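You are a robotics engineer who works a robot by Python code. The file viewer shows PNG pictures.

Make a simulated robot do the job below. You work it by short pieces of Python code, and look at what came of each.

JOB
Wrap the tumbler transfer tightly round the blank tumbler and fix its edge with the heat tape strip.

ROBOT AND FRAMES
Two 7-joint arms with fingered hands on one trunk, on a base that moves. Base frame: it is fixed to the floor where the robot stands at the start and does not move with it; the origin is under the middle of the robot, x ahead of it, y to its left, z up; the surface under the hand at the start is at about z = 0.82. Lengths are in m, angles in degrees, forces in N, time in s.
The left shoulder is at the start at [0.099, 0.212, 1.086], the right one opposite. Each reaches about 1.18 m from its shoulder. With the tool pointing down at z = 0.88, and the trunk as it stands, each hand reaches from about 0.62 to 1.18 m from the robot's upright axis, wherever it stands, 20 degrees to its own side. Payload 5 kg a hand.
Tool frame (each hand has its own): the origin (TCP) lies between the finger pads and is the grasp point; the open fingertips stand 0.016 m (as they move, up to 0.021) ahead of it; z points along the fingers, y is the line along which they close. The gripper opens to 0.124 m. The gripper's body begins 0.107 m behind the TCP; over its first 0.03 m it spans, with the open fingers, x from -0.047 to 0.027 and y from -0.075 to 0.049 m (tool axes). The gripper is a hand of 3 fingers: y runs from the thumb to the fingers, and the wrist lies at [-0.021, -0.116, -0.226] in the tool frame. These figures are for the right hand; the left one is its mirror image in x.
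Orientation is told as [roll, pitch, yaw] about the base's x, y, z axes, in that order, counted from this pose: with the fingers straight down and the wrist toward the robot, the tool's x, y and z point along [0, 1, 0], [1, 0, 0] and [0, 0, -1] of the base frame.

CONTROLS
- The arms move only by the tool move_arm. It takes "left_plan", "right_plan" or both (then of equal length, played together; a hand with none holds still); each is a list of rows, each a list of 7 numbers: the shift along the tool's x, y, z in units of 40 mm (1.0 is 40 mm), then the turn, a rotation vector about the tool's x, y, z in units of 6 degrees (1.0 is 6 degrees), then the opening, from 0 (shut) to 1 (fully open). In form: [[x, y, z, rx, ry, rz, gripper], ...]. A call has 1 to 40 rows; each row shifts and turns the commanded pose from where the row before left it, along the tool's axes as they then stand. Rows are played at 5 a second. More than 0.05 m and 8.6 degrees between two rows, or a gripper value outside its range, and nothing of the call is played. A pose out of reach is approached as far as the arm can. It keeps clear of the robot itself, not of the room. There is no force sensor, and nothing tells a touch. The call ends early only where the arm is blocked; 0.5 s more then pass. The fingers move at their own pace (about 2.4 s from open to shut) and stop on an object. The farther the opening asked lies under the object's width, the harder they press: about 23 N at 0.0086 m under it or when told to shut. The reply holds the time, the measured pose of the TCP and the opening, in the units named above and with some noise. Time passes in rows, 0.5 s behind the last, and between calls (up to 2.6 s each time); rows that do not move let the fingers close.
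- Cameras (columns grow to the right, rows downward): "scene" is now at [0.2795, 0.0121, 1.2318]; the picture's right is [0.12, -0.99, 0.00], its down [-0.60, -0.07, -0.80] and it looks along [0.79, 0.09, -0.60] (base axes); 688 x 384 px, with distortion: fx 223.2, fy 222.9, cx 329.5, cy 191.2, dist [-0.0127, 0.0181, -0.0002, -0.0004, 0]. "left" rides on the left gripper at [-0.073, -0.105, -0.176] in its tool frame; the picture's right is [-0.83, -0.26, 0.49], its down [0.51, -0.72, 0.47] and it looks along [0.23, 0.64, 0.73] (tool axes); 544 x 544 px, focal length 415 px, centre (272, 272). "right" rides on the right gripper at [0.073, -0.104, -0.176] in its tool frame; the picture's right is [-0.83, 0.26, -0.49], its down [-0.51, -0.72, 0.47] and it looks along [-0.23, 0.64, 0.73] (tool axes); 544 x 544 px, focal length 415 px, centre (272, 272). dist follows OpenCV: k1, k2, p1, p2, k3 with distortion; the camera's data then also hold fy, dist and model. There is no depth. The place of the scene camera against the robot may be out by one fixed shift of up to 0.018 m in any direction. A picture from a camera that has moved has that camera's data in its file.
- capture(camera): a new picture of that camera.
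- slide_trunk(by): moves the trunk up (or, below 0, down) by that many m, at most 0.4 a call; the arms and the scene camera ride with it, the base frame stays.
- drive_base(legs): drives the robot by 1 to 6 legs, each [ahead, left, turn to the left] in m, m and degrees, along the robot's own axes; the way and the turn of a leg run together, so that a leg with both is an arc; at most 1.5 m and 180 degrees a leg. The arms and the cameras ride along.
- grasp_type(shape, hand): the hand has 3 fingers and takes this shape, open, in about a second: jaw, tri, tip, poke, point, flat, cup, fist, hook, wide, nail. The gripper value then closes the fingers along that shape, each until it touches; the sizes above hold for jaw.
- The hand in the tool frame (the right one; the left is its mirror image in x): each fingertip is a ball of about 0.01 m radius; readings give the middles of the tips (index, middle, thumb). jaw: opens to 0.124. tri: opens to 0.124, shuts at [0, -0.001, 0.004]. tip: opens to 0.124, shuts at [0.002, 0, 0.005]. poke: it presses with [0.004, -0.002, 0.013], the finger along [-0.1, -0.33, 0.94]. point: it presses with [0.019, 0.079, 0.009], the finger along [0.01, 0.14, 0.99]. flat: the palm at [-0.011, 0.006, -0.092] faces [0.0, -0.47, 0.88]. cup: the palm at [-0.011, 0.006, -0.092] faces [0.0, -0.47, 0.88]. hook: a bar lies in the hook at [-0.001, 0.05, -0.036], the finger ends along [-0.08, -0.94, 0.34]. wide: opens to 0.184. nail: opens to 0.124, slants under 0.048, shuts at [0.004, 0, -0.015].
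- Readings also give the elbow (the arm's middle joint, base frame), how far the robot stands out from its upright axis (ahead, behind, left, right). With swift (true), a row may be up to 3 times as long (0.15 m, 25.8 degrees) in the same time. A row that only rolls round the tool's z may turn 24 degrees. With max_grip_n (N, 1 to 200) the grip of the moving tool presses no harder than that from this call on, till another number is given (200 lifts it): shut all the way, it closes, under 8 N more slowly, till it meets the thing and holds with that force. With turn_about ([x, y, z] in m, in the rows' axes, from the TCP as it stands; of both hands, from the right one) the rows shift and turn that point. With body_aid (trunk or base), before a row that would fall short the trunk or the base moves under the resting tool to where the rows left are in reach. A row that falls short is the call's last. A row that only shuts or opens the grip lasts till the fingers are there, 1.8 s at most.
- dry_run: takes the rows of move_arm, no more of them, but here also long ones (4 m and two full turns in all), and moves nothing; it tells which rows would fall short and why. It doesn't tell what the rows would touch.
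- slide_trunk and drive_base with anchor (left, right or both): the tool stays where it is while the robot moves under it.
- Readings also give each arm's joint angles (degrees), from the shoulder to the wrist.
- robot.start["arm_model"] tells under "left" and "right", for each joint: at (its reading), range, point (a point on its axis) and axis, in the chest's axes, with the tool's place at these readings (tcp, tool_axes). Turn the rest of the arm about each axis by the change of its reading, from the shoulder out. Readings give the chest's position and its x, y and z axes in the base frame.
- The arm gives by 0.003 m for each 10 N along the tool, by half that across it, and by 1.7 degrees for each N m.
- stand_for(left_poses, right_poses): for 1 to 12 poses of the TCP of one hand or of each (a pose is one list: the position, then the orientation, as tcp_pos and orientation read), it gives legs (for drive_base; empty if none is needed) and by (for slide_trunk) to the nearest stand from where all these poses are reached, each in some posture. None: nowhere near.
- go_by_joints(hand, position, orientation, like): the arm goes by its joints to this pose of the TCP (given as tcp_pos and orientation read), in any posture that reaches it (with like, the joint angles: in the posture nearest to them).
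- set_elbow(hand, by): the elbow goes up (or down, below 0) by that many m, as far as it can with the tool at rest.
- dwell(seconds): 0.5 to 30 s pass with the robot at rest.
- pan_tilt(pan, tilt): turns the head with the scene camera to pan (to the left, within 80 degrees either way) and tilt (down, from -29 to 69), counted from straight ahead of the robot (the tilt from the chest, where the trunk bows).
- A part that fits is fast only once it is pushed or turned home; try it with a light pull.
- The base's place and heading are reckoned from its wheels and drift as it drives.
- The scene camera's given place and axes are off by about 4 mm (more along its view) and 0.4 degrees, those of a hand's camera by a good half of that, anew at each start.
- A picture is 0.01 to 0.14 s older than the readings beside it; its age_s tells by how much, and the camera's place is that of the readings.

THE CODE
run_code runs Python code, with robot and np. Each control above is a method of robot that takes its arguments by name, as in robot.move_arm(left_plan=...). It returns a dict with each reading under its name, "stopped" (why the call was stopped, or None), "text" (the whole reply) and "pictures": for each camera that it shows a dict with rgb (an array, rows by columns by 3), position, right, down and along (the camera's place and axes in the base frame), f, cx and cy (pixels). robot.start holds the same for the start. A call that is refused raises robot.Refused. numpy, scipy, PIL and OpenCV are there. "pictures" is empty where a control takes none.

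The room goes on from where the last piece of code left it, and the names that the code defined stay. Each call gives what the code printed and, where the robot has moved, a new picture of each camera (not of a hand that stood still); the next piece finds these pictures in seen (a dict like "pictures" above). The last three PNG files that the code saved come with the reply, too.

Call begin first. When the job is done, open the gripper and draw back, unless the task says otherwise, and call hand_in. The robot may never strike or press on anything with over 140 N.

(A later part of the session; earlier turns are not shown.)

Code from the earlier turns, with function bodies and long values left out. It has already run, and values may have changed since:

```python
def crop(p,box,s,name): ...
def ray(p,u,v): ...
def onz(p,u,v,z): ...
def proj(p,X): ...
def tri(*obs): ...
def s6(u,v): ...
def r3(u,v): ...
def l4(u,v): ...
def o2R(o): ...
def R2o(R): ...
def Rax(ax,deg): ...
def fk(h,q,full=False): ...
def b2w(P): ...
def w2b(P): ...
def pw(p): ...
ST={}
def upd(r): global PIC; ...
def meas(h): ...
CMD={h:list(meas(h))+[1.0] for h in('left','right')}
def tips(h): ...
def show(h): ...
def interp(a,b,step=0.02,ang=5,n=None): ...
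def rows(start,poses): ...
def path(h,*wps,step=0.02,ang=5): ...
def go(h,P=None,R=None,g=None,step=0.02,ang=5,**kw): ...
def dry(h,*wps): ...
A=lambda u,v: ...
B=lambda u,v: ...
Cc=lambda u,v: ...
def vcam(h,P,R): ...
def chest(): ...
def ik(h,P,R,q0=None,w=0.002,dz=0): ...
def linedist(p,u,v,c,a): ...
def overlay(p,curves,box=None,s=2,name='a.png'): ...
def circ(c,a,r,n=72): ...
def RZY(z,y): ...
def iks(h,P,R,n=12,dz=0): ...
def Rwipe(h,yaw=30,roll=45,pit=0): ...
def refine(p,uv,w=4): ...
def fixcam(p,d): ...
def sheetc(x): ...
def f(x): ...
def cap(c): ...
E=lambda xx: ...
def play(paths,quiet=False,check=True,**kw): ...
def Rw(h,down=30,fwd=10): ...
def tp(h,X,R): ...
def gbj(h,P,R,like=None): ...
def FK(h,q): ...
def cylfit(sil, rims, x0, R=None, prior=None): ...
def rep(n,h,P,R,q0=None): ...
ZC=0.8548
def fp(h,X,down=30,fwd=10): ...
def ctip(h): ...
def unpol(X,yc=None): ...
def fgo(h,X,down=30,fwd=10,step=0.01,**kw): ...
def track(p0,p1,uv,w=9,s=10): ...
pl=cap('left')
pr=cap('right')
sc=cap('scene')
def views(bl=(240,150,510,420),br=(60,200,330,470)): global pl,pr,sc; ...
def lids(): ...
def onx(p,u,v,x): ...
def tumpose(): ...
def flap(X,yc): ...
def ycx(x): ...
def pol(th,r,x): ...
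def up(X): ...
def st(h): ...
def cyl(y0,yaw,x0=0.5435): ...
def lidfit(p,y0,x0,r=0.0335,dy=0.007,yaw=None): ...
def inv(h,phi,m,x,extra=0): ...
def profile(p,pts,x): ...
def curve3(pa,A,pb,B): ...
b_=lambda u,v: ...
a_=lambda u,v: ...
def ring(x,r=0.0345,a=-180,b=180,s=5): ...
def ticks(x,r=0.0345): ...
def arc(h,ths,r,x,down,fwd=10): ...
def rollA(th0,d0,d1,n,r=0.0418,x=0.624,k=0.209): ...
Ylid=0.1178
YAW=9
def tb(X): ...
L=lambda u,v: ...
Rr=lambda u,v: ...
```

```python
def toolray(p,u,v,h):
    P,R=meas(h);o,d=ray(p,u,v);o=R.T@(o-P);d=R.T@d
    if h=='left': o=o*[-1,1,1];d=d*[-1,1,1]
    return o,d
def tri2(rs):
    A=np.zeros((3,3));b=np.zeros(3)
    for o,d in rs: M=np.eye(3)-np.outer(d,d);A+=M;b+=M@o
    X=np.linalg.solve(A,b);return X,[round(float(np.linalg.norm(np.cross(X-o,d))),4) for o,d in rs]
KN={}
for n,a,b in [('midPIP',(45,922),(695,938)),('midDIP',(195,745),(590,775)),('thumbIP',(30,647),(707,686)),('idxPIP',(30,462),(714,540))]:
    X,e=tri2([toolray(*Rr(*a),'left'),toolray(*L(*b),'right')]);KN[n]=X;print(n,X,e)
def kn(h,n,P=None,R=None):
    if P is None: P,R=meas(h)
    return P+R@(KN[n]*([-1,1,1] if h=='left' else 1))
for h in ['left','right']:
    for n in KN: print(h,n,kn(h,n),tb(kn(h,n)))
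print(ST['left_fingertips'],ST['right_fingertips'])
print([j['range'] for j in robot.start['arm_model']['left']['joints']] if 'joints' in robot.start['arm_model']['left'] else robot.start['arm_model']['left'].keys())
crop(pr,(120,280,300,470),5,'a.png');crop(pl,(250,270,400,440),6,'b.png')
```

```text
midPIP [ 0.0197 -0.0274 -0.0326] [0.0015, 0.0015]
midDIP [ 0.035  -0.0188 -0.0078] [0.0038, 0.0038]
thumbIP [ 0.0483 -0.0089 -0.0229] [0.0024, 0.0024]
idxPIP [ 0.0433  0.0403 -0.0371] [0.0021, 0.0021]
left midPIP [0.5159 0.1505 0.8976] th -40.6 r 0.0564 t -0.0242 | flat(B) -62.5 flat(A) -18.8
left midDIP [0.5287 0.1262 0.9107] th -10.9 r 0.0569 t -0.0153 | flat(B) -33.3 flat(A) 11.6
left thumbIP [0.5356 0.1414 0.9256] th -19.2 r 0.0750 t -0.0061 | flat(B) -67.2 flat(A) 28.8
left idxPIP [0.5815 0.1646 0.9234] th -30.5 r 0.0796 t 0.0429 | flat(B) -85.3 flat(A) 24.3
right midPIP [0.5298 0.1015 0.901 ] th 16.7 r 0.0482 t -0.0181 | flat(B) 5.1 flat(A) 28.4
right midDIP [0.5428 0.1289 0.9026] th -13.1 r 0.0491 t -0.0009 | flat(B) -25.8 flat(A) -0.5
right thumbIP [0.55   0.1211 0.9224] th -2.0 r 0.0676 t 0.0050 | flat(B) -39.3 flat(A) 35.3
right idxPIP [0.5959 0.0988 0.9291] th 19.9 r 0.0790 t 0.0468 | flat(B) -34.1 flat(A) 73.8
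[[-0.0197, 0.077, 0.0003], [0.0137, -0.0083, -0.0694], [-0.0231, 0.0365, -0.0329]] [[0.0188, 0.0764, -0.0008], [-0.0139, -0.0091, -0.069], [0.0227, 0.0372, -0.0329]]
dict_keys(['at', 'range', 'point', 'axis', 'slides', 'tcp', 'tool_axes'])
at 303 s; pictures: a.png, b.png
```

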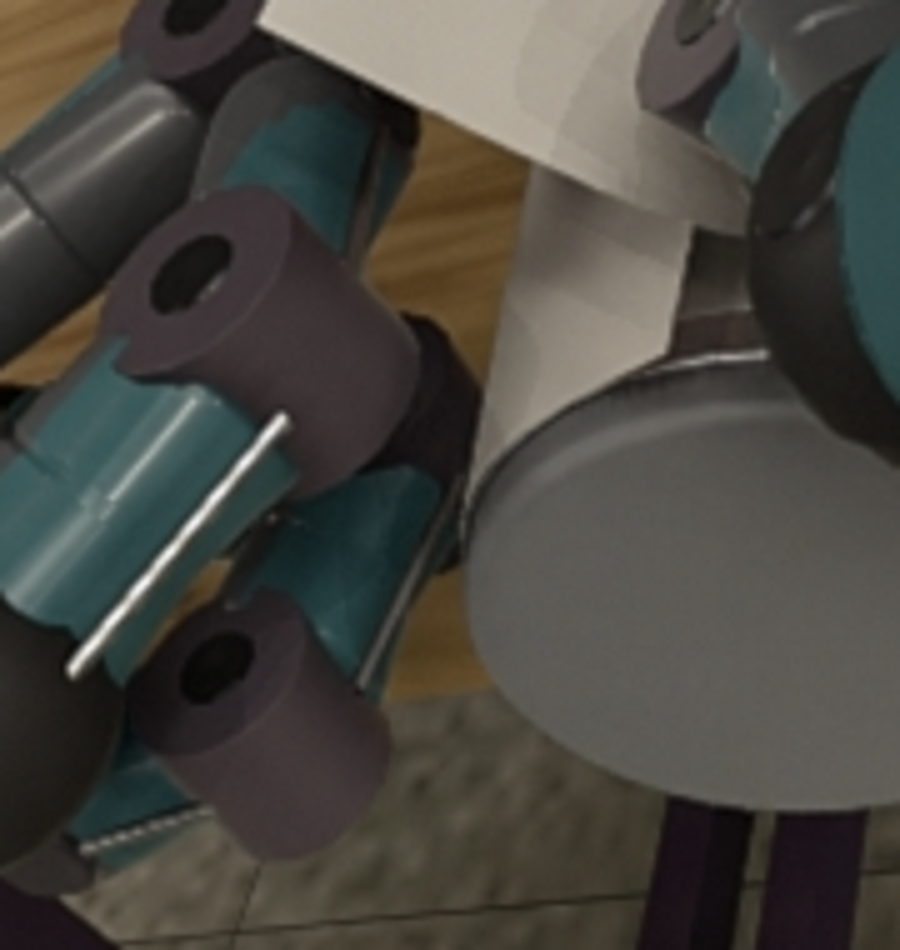

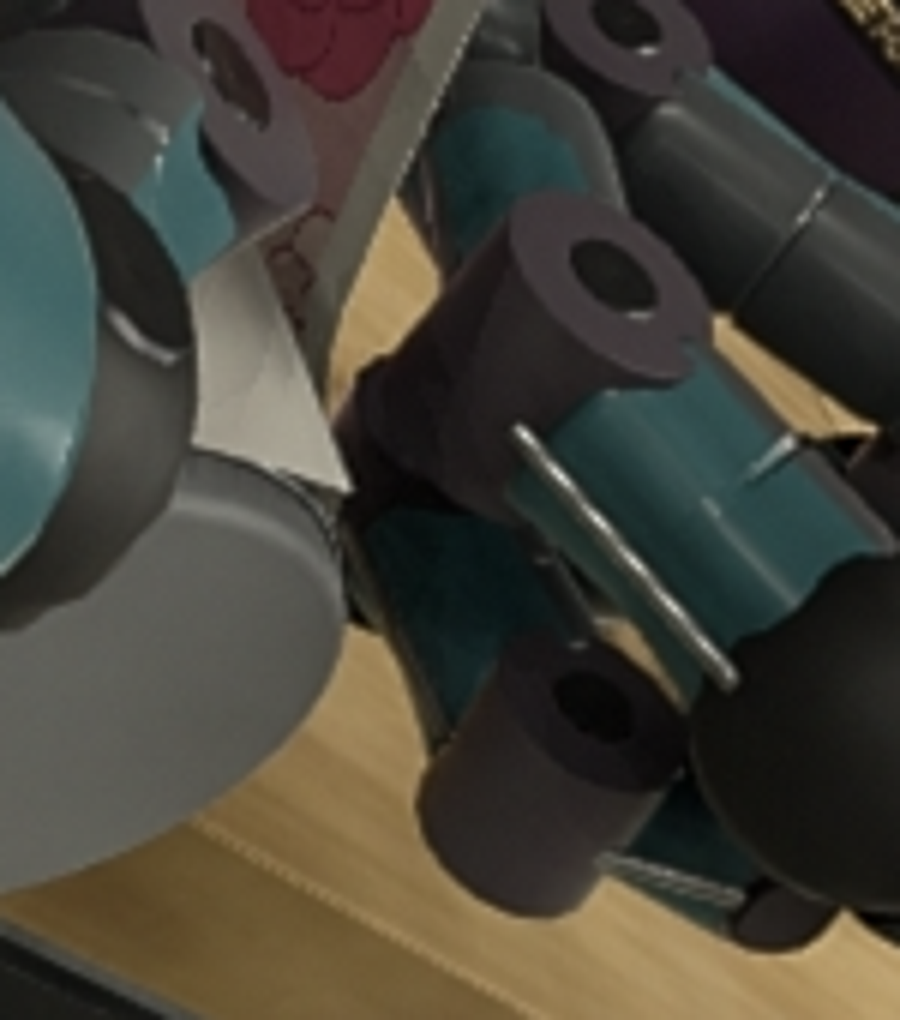

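```python
def onpl(o,d,x): return o+d*(x-o[0])/d[0]
print(onpl(*toolray(pr,120+410/5,280+400/5,'left'),-0.017), onpl(*toolray(pr,120+260/5,280+720/5,'left'),-0.015))
print(onpl(*toolray(pl,250+400/6,270+440/6,'right'),-0.017), onpl(*toolray(pl,250+545/6,270+775/6,'right'),-0.015))
KN={'PIP':onpl(*toolray(pr,120+410/5,280+400/5,'left'),-0.017),'DIP':onpl(*toolray(pr,120+260/5,280+720/5,'left'),-0.015),'thumb':np.array([0.0227,0.0372,-0.0329])}
for h in ['left','right']:
    for n in KN: print(h,n,kn(h,n),tb(kn(h,n)))
print(robot.start['arm_model']['left']['range'])
X=ctip('left')
for f in [0,-5,-10,-15]:
  for d in [5,-5]:
    w=fp('left',X,d,f);print(f,d,robot.dry_run(left_plan=rows(CMD['left'],path('left',w)))['text'].split('\n')[0],kn('left','PIP',w[0],w[1]))
```

```text
[-0.017   0.0336 -0.0394] [-0.015  -0.0083 -0.0503]
[-0.017   0.0431 -0.0414] [-0.015  -0.0025 -0.051 ]
left PIP [0.5751 0.1717 0.8635] th -79.9 r 0.0492 t 0.0376 | flat(B) -92.6 flat(A) -67.1
left DIP [0.5318 0.1747 0.8653] th -79.7 r 0.0591 t -0.0046 | flat(B) -105.1 flat(A) -54.3
left thumb [0.5794 0.162  0.9024] th -38.7 r 0.0610 t 0.0403 | flat(B) -66.7 flat(A) -10.7
right PIP [0.5883 0.0675 0.8776] th 68.0 r 0.0610 t 0.0344 | flat(B) 40.0 flat(A) 96.0
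right DIP [0.5451 0.066  0.8813] th 62.7 r 0.0578 t -0.0086 | flat(B) 39.0 flat(A) 86.3
right thumb [0.5934 0.0925 0.909 ] th 31.1 r 0.0633 t 0.0433 | flat(B) -0.1 flat(A) 62.3
[[-66.0, 170.0], [-23.0, 147.0], [-147.0, 147.0], [2.0, 144.0], [-164.0, 164.0], [-115.0, 115.0], [-172.0, 172.0]]
0 5 every row is in reach [0.5806 0.1781 0.8639]
0 -5 every row is in reach [0.5806 0.1718 0.8571]
-5 5 every row is in reach [0.5842 0.1817 0.8642]
-5 -5 every row is in reach [0.5842 0.1754 0.8568]
-10 5 every row is in reach [0.588  0.185  0.8645]
-10 -5 every row is in reach [0.588  0.1787 0.8565]
-15 5 every row is in reach [0.5922 0.188  0.8648]
-15 -5 every row is in reach [0.5922 0.1817 0.8562]
at 303 s; pictures: scene
```

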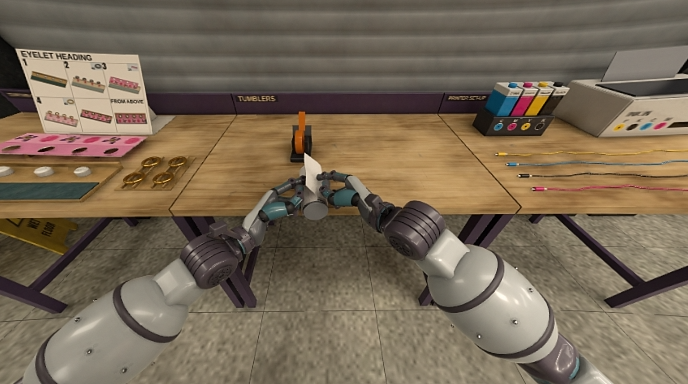

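```python
FW={'left':10,'right':10};DN={'left':5,'right':30}
def mv(n=8,**kw):
    # kw: left=(th,r,x,down,fwd) ; None keeps
    ps={}
    for h,v in kw.items():
        a=np.array(list(up(ctip(h)))+[DN[h],FW[h]],float);v=list(v)+[None]*(5-len(v))
        b=np.array([a[i] if v[i] is None else v[i] for i in range(5)],float)
        ps[h]=[fp(h,pol(*(a+(b-a)*s)[:3]),*(a+(b-a)*s)[3:]) for s in np.linspace(0,1,n+1)[1:]]
        DN[h],FW[h]=b[3],b[4]
    play(ps,quiet=True)
st('left');st('right')
mv(10,left=(None,None,None,5,-5),right=(27,0.0415,0.631))
def look(bl=(150,120,400,430),br=(120,150,380,450)):
    views(bl,br); st('left'); st('right');y=ycx(0.5455);print('lid was',round(y,4),lidfit(pl,y,0.548,dy=0.012),lidfit(pr,y,0.543,dy=0.012))
look()
```

```text
left cmd (-7.8, 0.0421, 0.624) meas (-8.6, 0.043, 0.6245) tip [-0.0197, 0.077, 0.0003] q4,6 125.3 -17.5
right cmd (29.8, 0.042, 0.64) meas (29.0, 0.0435, 0.6376) tip [0.0188, 0.0764, -0.0008] q4,6 128.4 -49.9
left cmd (-7.8, 0.0421, 0.624) meas (-8.3, 0.0432, 0.6245) tip [-0.0197, 0.077, 0.0003] q4,6 117.8 7.9
right cmd (27.0, 0.0415, 0.631) meas (26.0, 0.0412, 0.6295) tip [0.018, 0.0777, 0.0008] q4,6 129.5 -50.3
lid was 0.118 (0.543, 0.1268, 0.099) (0.5425, 0.1196, 0.206)
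at 306 s; pictures: scene, right, left, a.png, b.png, c.png
```

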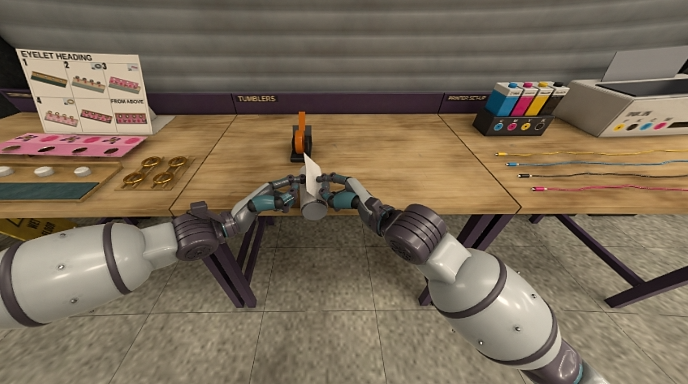

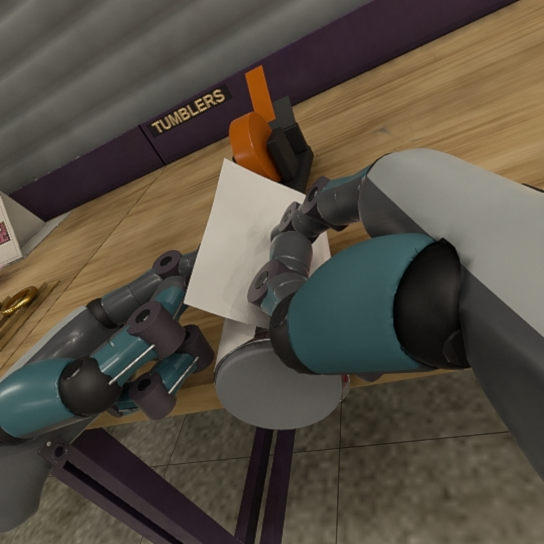

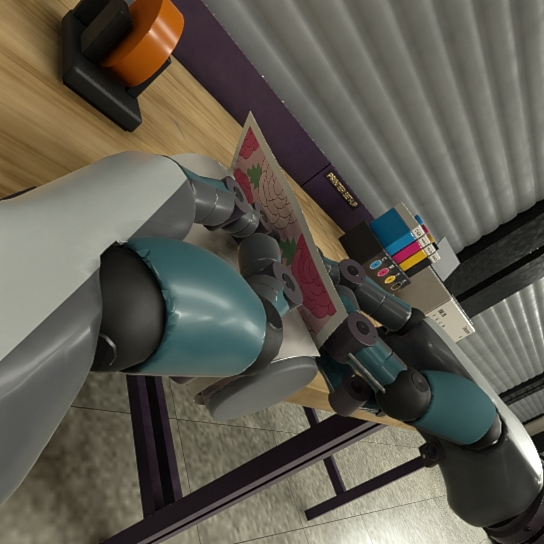

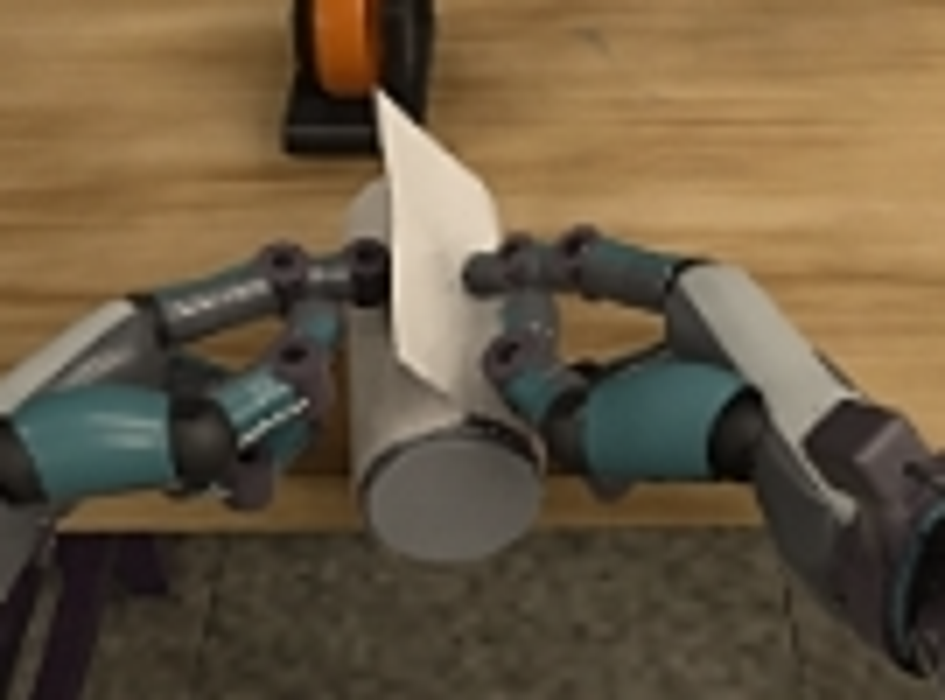

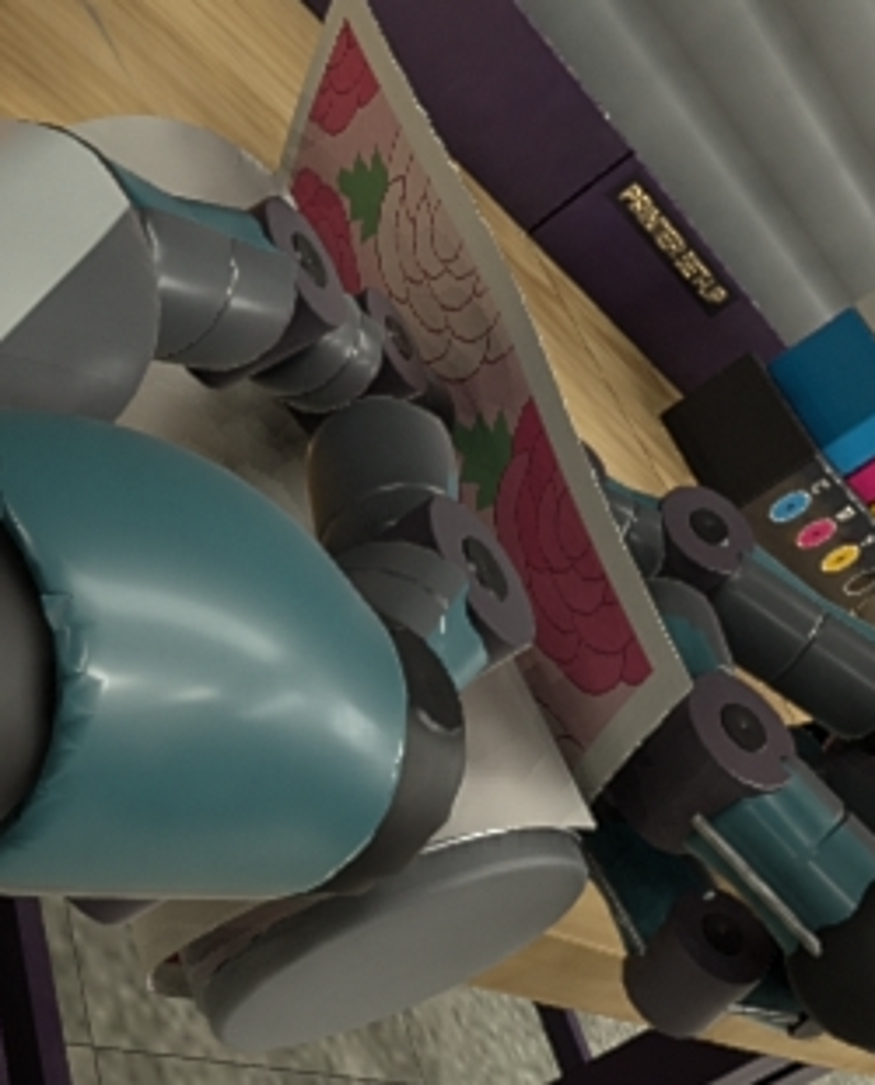

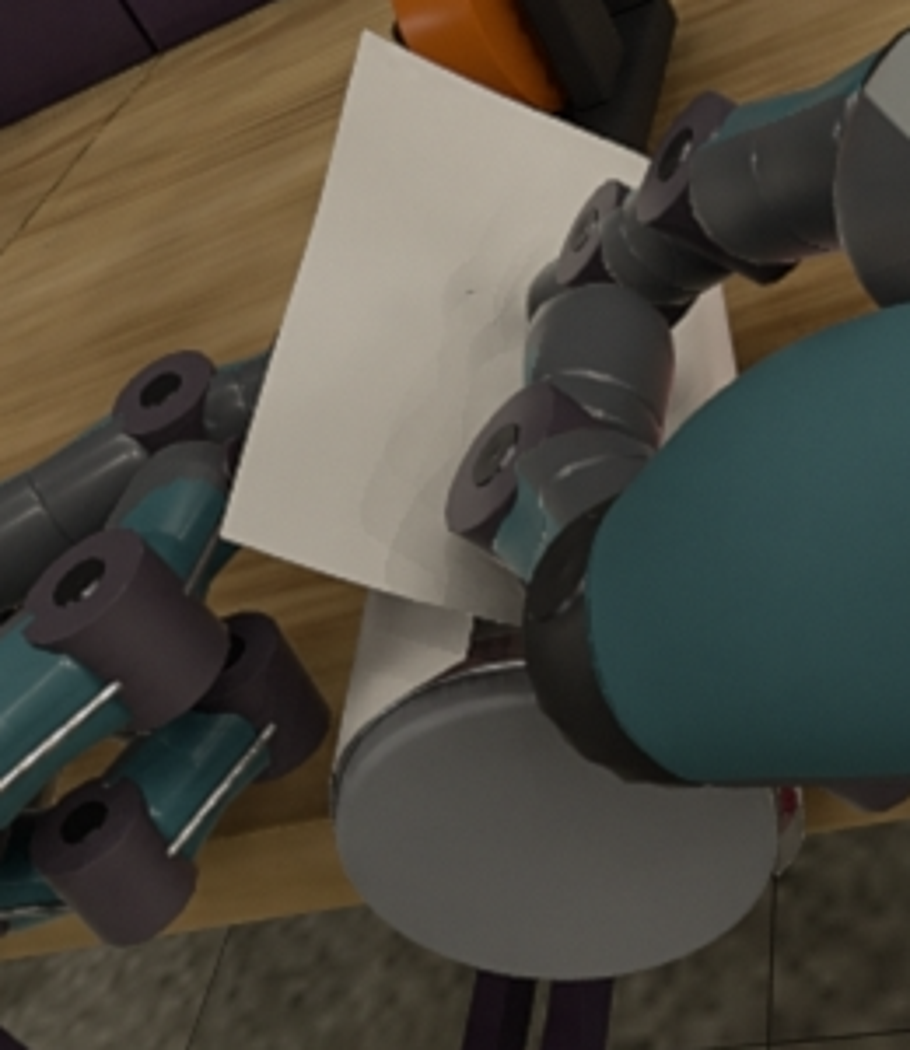

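```python
YAW=8;Y0=0.1197+(0.627-0.5455)*np.tan(np.radians(8))
L=lambda u,v:(pl,150+u/3.5,120+v/3.5);Rr=lambda u,v:(pr,120+u/3.5,150+v/3.5)
for n,o in [('Bnear',(L(692,684),Rr(221,539))),('Bfar',((pl,250.5,111),Rr(366,30))),('Anear',(L(594,827),Rr(467,660)))]:
    X,e=tri(*o);print(n,X,e,tb(X))
print(tb(tips('left')[0]),tb(tips('right')[0]))
C=cyl(ycx(0.5455),YAW,0.5445)
overlay(sc,C,(270,140,360,230),9,'a.png');overlay(pl,C,(150,100,380,430),3.5,'b.png')
```

```text
Bnear [0.5505 0.1397 0.9224] [0.0014, 0.0014] th -15.8 r 0.0703 t 0.0077 | flat(B) -56.8 flat(A) 25.3
Bfar [0.711  0.1583 0.9315] [0.0019, 0.0019] th -11.2 r 0.0782 t 0.1693 | flat(B) -63.9 flat(A) 41.5
Anear [0.5493 0.1174 0.8918] [0.0015, 0.0015] th 4.4 r 0.0372 t 0.0034 | flat(B) 3.3 flat(A) 5.5
th -7.9 r 0.0431 t 0.0806 | flat(B) -13.9 flat(A) -1.8 th 26.0 r 0.0412 t 0.0823 | flat(B) 21.7 flat(A) 30.3
at 306 s; pictures: a.png, b.png
```

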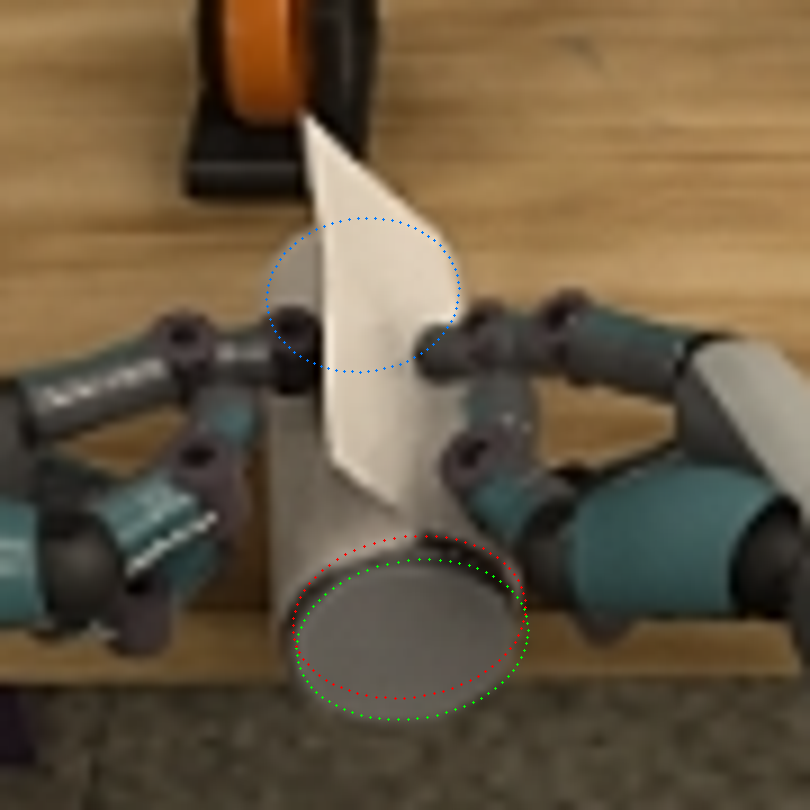

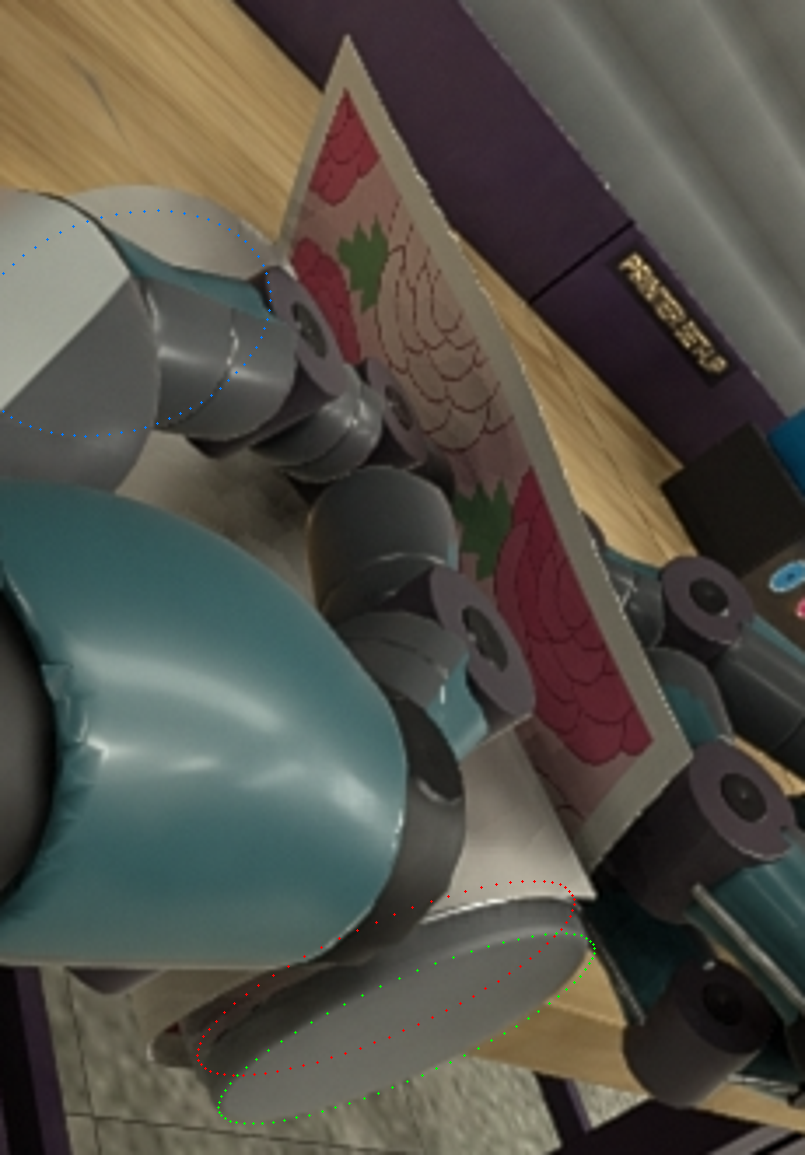

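```python
PT={'left':0,'right':0}
def fp(h,X,down=30,fwd=10,pit=0):
    R=Rax([0,1,0],pit)@Rw(h,down,fwd);return [tp(h,X,R),R,CMD[h][2]]
def mv(n=8,**kw):
    ps={};new={}
    for h,v in kw.items():
        a=np.array(list(up(ctip(h)))+[DN[h],FW[h],PT[h]],float);v=list(v)+[None]*(6-len(v))
        b=np.array([a[i] if v[i] is None else v[i] for i in range(6)],float)
        ps[h]=[fp(h,pol(*(a+(b-a)*s)[:3]),*(a+(b-a)*s)[3:]) for s in np.linspace(0,1,n+1)[1:]]
        new[h]=b[3:]
    play(ps,quiet=True)
    for h,b in new.items(): DN[h],FW[h],PT[h]=b
st('left');st('right')
mv(10,left=(-7,0.042,0.638,5,-5,10),right=(27,0.042,0.630))
look((150,100,400,430))
```

```text
left cmd (-7.4, 0.0421, 0.624) meas (-7.9, 0.0431, 0.6245) tip [-0.0197, 0.077, 0.0003] q4,6 117.8 7.9
right cmd (27.2, 0.0416, 0.631) meas (26.2, 0.0413, 0.6295) tip [0.018, 0.0777, 0.0008] q4,6 129.5 -50.3
left cmd (-7.0, 0.042, 0.638) meas (-7.2, 0.0435, 0.6394) tip [-0.019, 0.078, -0.0001] q4,6 118.2 5.1
right cmd (27.0, 0.042, 0.63) meas (26.6, 0.0431, 0.6274) tip [0.0191, 0.0775, 0.0003] q4,6 129.8 -50.3
lid was 0.1197 (0.5435, 0.1117, 0.085) (0.5445, 0.1197, 0.213)
at 309 s; pictures: scene, right, left, a.png, b.png, c.png
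```

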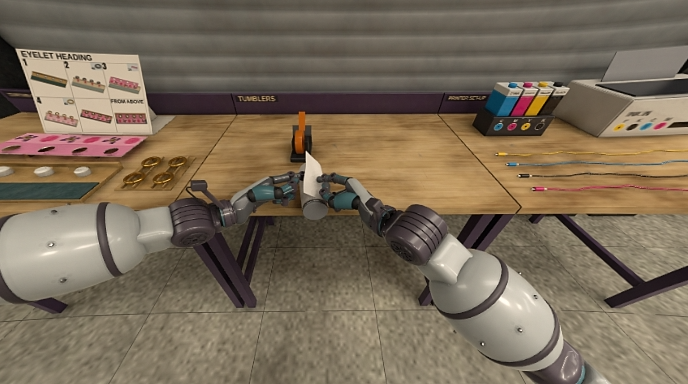

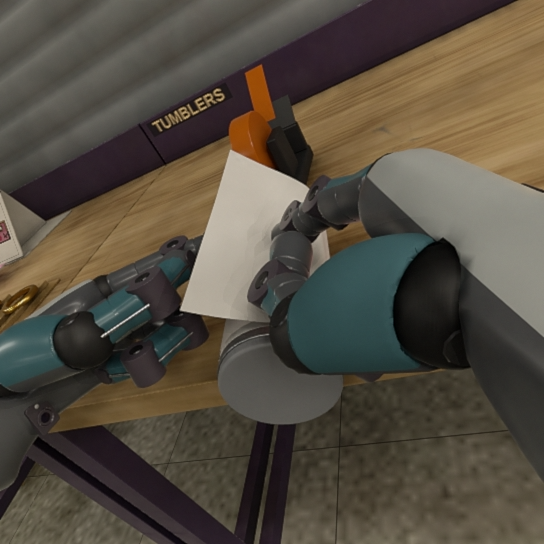

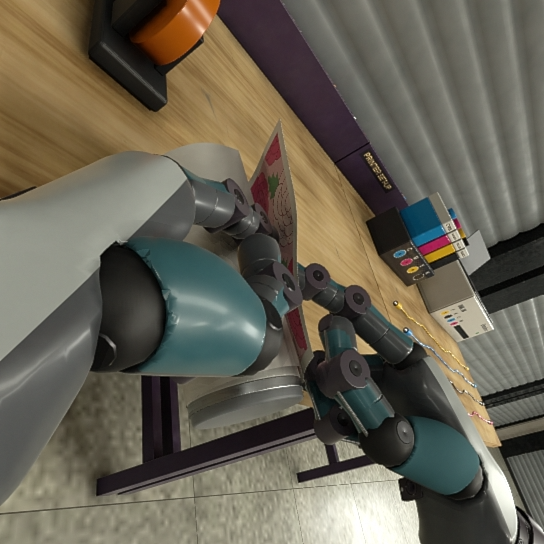

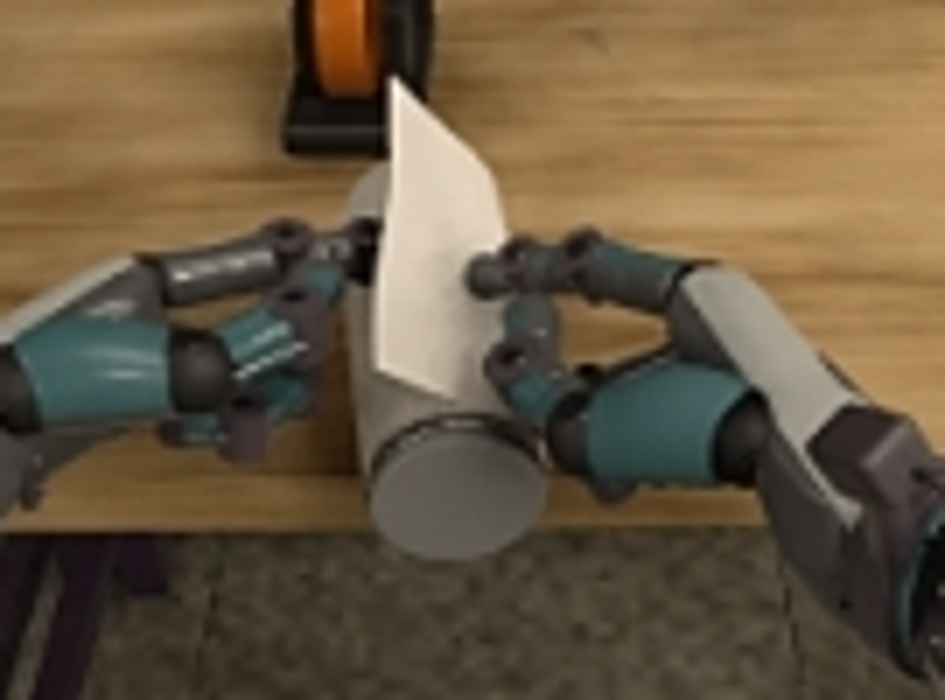

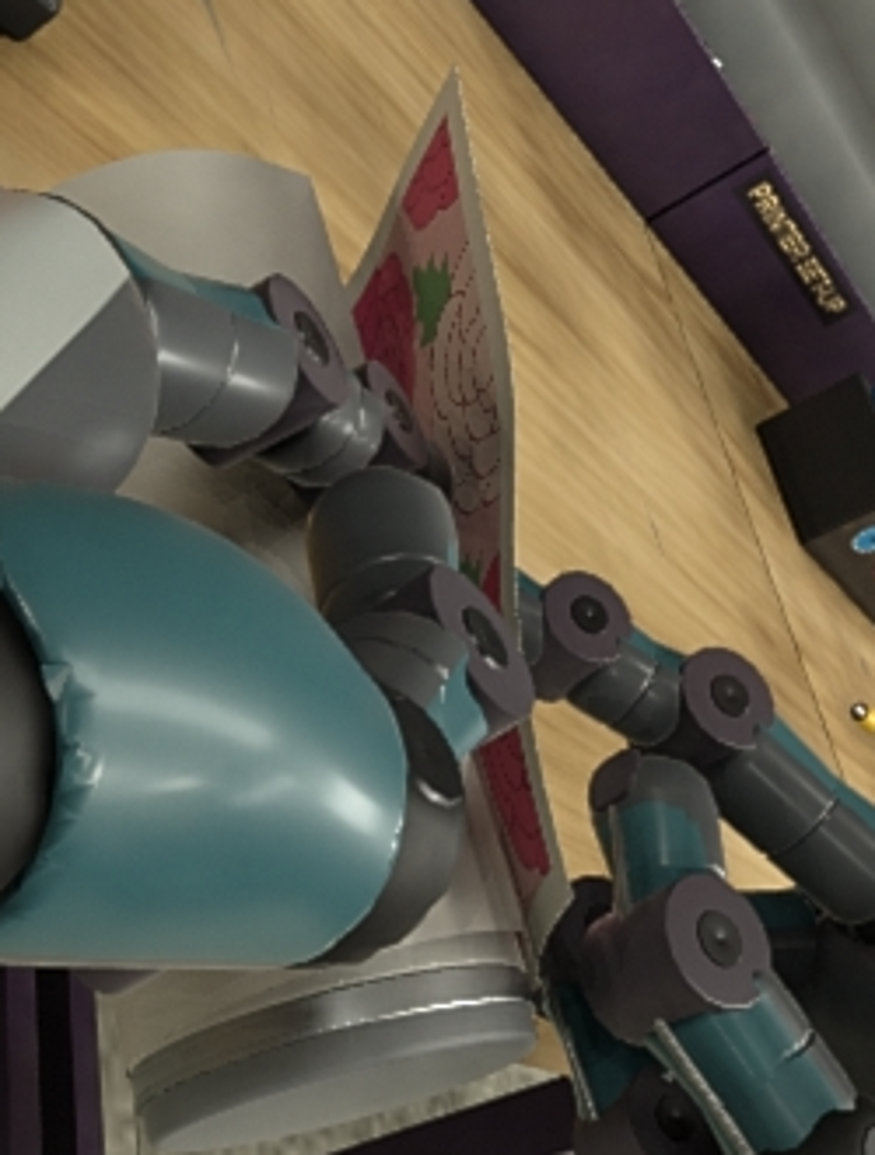

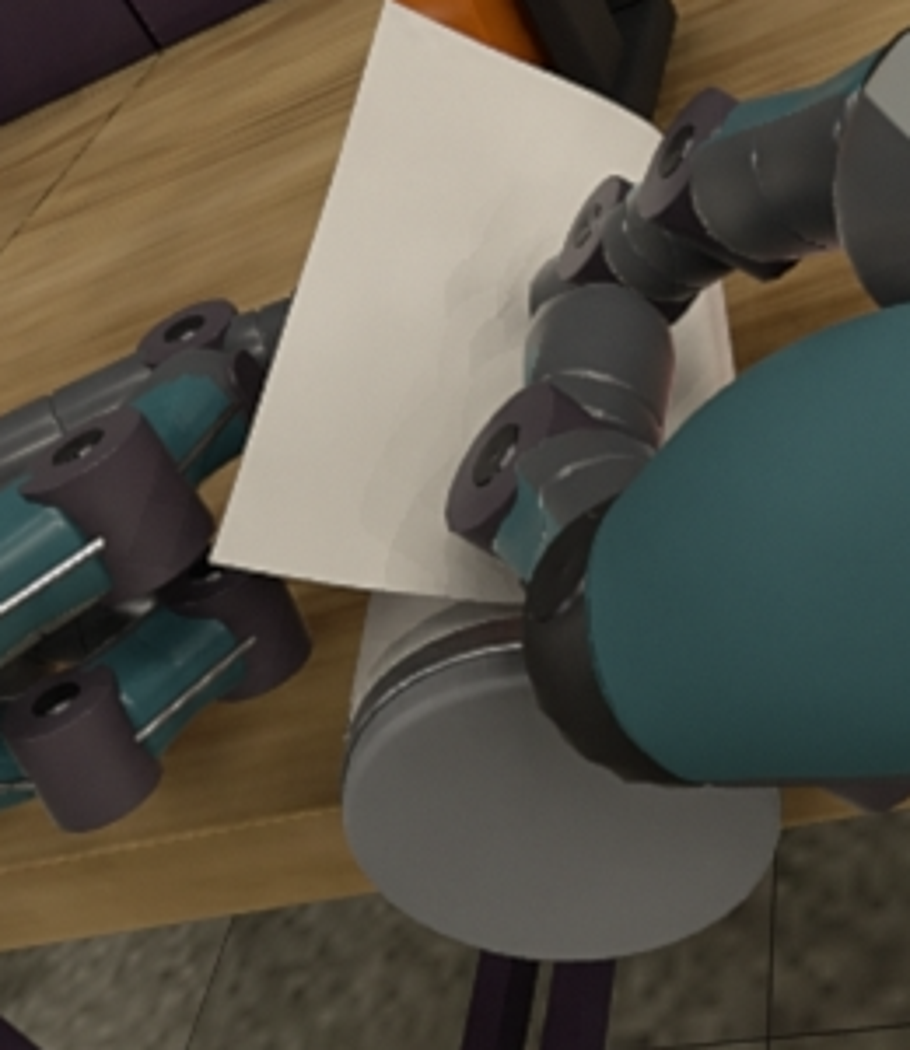

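```python
L=lambda u,v:(pl,150+u/3.5,100+v/3.5)
def ont(p,u,v,t):
    a=np.array([np.cos(np.radians(YAW)),np.sin(np.radians(YAW)),0]);c=np.array([0.5455,ycx(0.5455),ZC]);o,d=ray(p,u,v);return o+d*(t-(o-c)@a)/(d@a)
def onr(p,u,v,r):
    a=np.array([np.cos(np.radians(YAW)),np.sin(np.radians(YAW)),0]);c=np.array([0.5455,ycx(0.5455),ZC]);o,d=ray(p,u,v)
    o2=o-c-((o-c)@a)*a;d2=d-(d@a)*a;A=d2@d2;B=o2@d2;C=o2@o2-r*r;D=B*B-A*C
    return o+d*(-B-np.sqrt(max(D,0)))/A
for r in [0.035,0.0365,0.038]: print(r,tb(onr(*L(527,931),r)),'|',tb(onr(*L(470,770),r)))
for t in [0.172,0.178,0.184]: print(tb(ont(*L(308,176),t)))
print(tb(onr(*L(345,290),0.038)))
for n,o in [('Bnear',(L(572,885),Rr(211,561))),('Bfar',(L(456,67),Rr(387,2)))]:
    X,e=tri(*o);print(n,X,e,tb(X))
print(tb(tips('left')[0]),tb(tips('right')[0]))
crop(pl,(260,290,350,420),8,'b.png')
```

```text
0.035 th 25.5 r 0.0373 t 0.0191 | flat(B) 24.3 flat(A) 26.8 | th 25.9 r 0.0355 t 0.0498 | flat(B) 25.7 flat(A) 26.2
0.0365 th 25.5 r 0.0373 t 0.0191 | flat(B) 24.3 flat(A) 26.8 | th 12.3 r 0.0365 t 0.0471 | flat(B) 11.5 flat(A) 13.0
0.038 th 14.8 r 0.0380 t 0.0177 | flat(B) 13.1 flat(A) 16.5 | th 4.9 r 0.0380 t 0.0456 | flat(B) 3.2 flat(A) 6.6
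th -6.0 r 0.0433 t 0.1720 | flat(B) -12.3 flat(A) 0.3
th 2.4 r 0.0402 t 0.1780 | flat(B) -1.0 flat(A) 5.7
th 12.0 r 0.0380 t 0.1840 | flat(B) 10.3 flat(A) 13.6
th 19.4 r 0.0380 t 0.1564 | flat(B) 17.7 flat(A) 21.0
Bnear [0.5545 0.1474 0.9159] [0.0017, 0.0017] th -23.2 r 0.0665 t 0.0128 | flat(B) -58.8 flat(A) 12.4
Bfar [0.7127 0.1513 0.9342] [0.0016, 0.0016] th -5.8 r 0.0798 t 0.1700 | flat(B) -60.8 flat(A) 49.3
th -7.1 r 0.0435 t 0.0956 | flat(B) -13.6 flat(A) -0.6 th 26.4 r 0.0430 t 0.0800 | flat(B) 20.4 flat(A) 32.3
at 309 s; pictures: b.png
```

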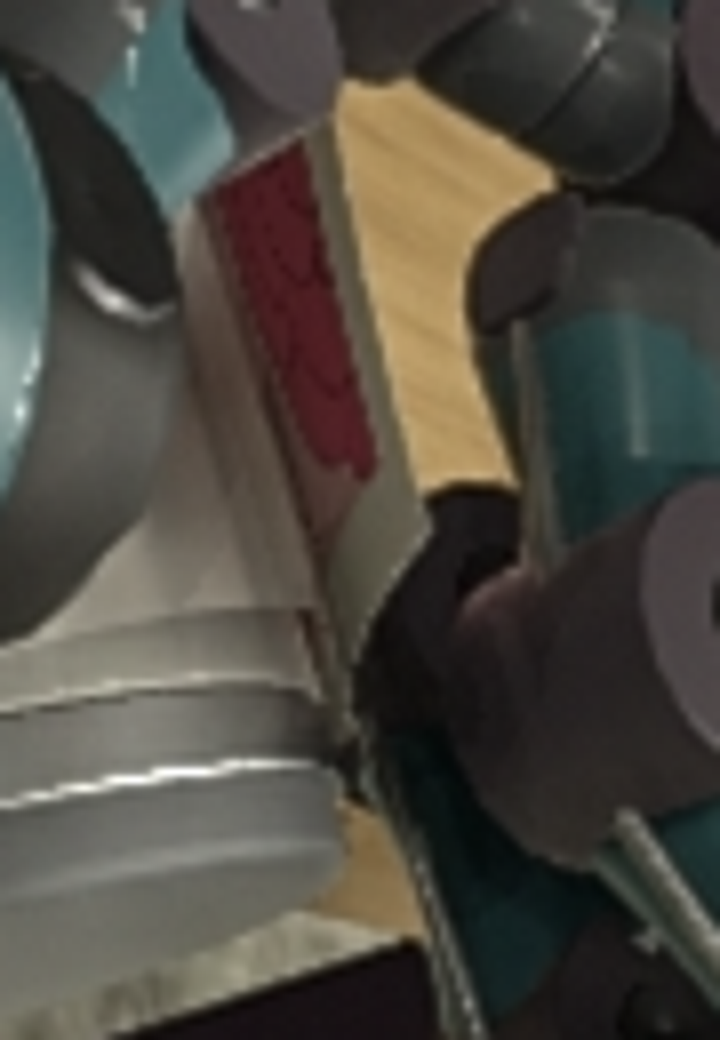

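```python
def clr(h,th,r,x,d,f,p):
    w=fp(h,pol(th,r,x),d,f,p);print(h,(th,x,d,f,p),[n+' '+tb(kn(h,n,w[0],w[1])).split('|')[0]+'z%.3f'%kn(h,n,w[0],w[1])[2] for n in ['PIP','thumb']])
    return w
clr('right',27,0.042,0.63,30,10,0);clr('right',13,0.042,0.624,30,10,0);clr('right',13,0.042,0.624,30,0,0);clr('right',13,0.042,0.624,35,0,-5);clr('right',-20,0.042,0.624,50,0,0)
clr('left',-7,0.042,0.638,5,-5,10);w=clr('left',-10,0.042,0.644,-8,-5,20);clr('left',-10,0.042,0.644,-8,-10,20)
print(robot.dry_run(left_plan=rows(CMD['left'],path('left',w)))['text'])
# lowest points of the left hand body at that pose
P,R=w[:2]
for c in [(0.037,0.052,-0.159),(0.037,-0.065,-0.159),(0.037,0.06,-0.10),(0.047,0.049,-0.12),(0.021,-0.116,-0.226)]: print(P+R@np.array(c))
```

```text
right (27, 0.63, 30, 10, 0) ['PIP th 69.1 r 0.0603 t 0.0271 z0.876', 'thumb th 31.4 r 0.0621 t 0.0352 z0.908']
right (13, 0.624, 30, 10, 0) ['PIP th 61.9 r 0.0530 t 0.0224 z0.880', 'thumb th 22.0 r 0.0609 t 0.0305 z0.911']
right (13, 0.624, 30, 0, 0) ['PIP th 62.0 r 0.0619 t 0.0275 z0.884', 'thumb th 26.4 r 0.0672 t 0.0346 z0.915']
right (13, 0.624, 35, 0, -5) ['PIP th 61.8 r 0.0631 t 0.0282 z0.885', 'thumb th 25.4 r 0.0651 t 0.0331 z0.914']
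right (-20, 0.624, 50, 0, 0) ['PIP th 34.8 r 0.0561 t 0.0307 z0.901', 'thumb th -1.5 r 0.0666 t 0.0390 z0.921']
left (-7, 0.638, 5, -5, 10) ['PIP th -73.5 r 0.0589 t 0.0561 z0.872', 'thumb th -39.5 r 0.0708 t 0.0643 z0.909']
left (-10, 0.644, -8, -5, 20) ['PIP th -72.9 r 0.0536 t 0.0544 z0.871', 'thumb th -42.3 r 0.0710 t 0.0707 z0.907']
left (-10, 0.644, -8, -10, 20) ['PIP th -75.5 r 0.0558 t 0.0583 z0.869', 'thumb th -44.6 r 0.0717 t 0.0740 z0.906']
every row is in reach
left fingertips at the last pose, as now bent (base frame): [[0.679, 0.252, 0.896], [0.616, 0.349, 0.882], [0.656, 0.298, 0.908]]
[0.6069 0.2916 0.8267]
[0.4969 0.3017 0.8652]
[0.6124 0.2327 0.8335]
[0.5994 0.252  0.8246]
[0.4567 0.3745 0.8862]
at 309 s; pictures: scene
```

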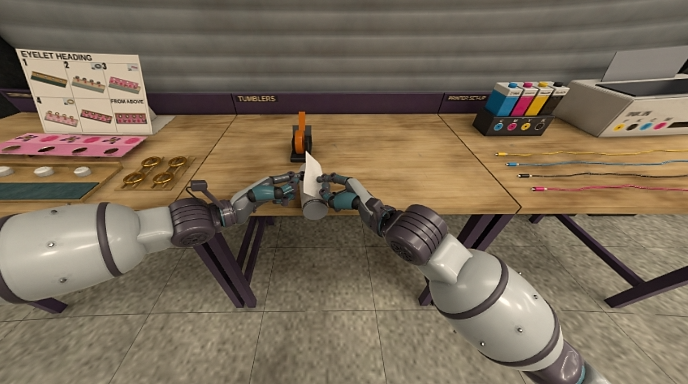

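```python
mv(10,left=(-8.3,0.042,0.645,-1,-5,20),right=(20,0.0425,0.624,30,2,0))
look((150,100,400,430));print(tb(tips('left')[0]),tb(tips('right')[0]))
```

```text
left cmd (-8.3, 0.042, 0.645) meas (-8.4, 0.042, 0.6455) tip [-0.0185, 0.0763, -0.0005] q4,6 118.3 5.4
right cmd (20.0, 0.0425, 0.624) meas (19.4, 0.0434, 0.6233) tip [0.0191, 0.0775, 0.0003] q4,6 127.9 -48.8
lid was 0.1197 (0.5465, 0.1185, 0.103) (0.544, 0.1189, 0.216)
th -8.4 r 0.0420 t 0.1019 | flat(B) -13.3 flat(A) -3.4 th 19.2 r 0.0434 t 0.0766 | flat(B) 12.9 flat(A) 25.6
at 311 s; pictures: scene, right, left, a.png, b.png, c.png
```

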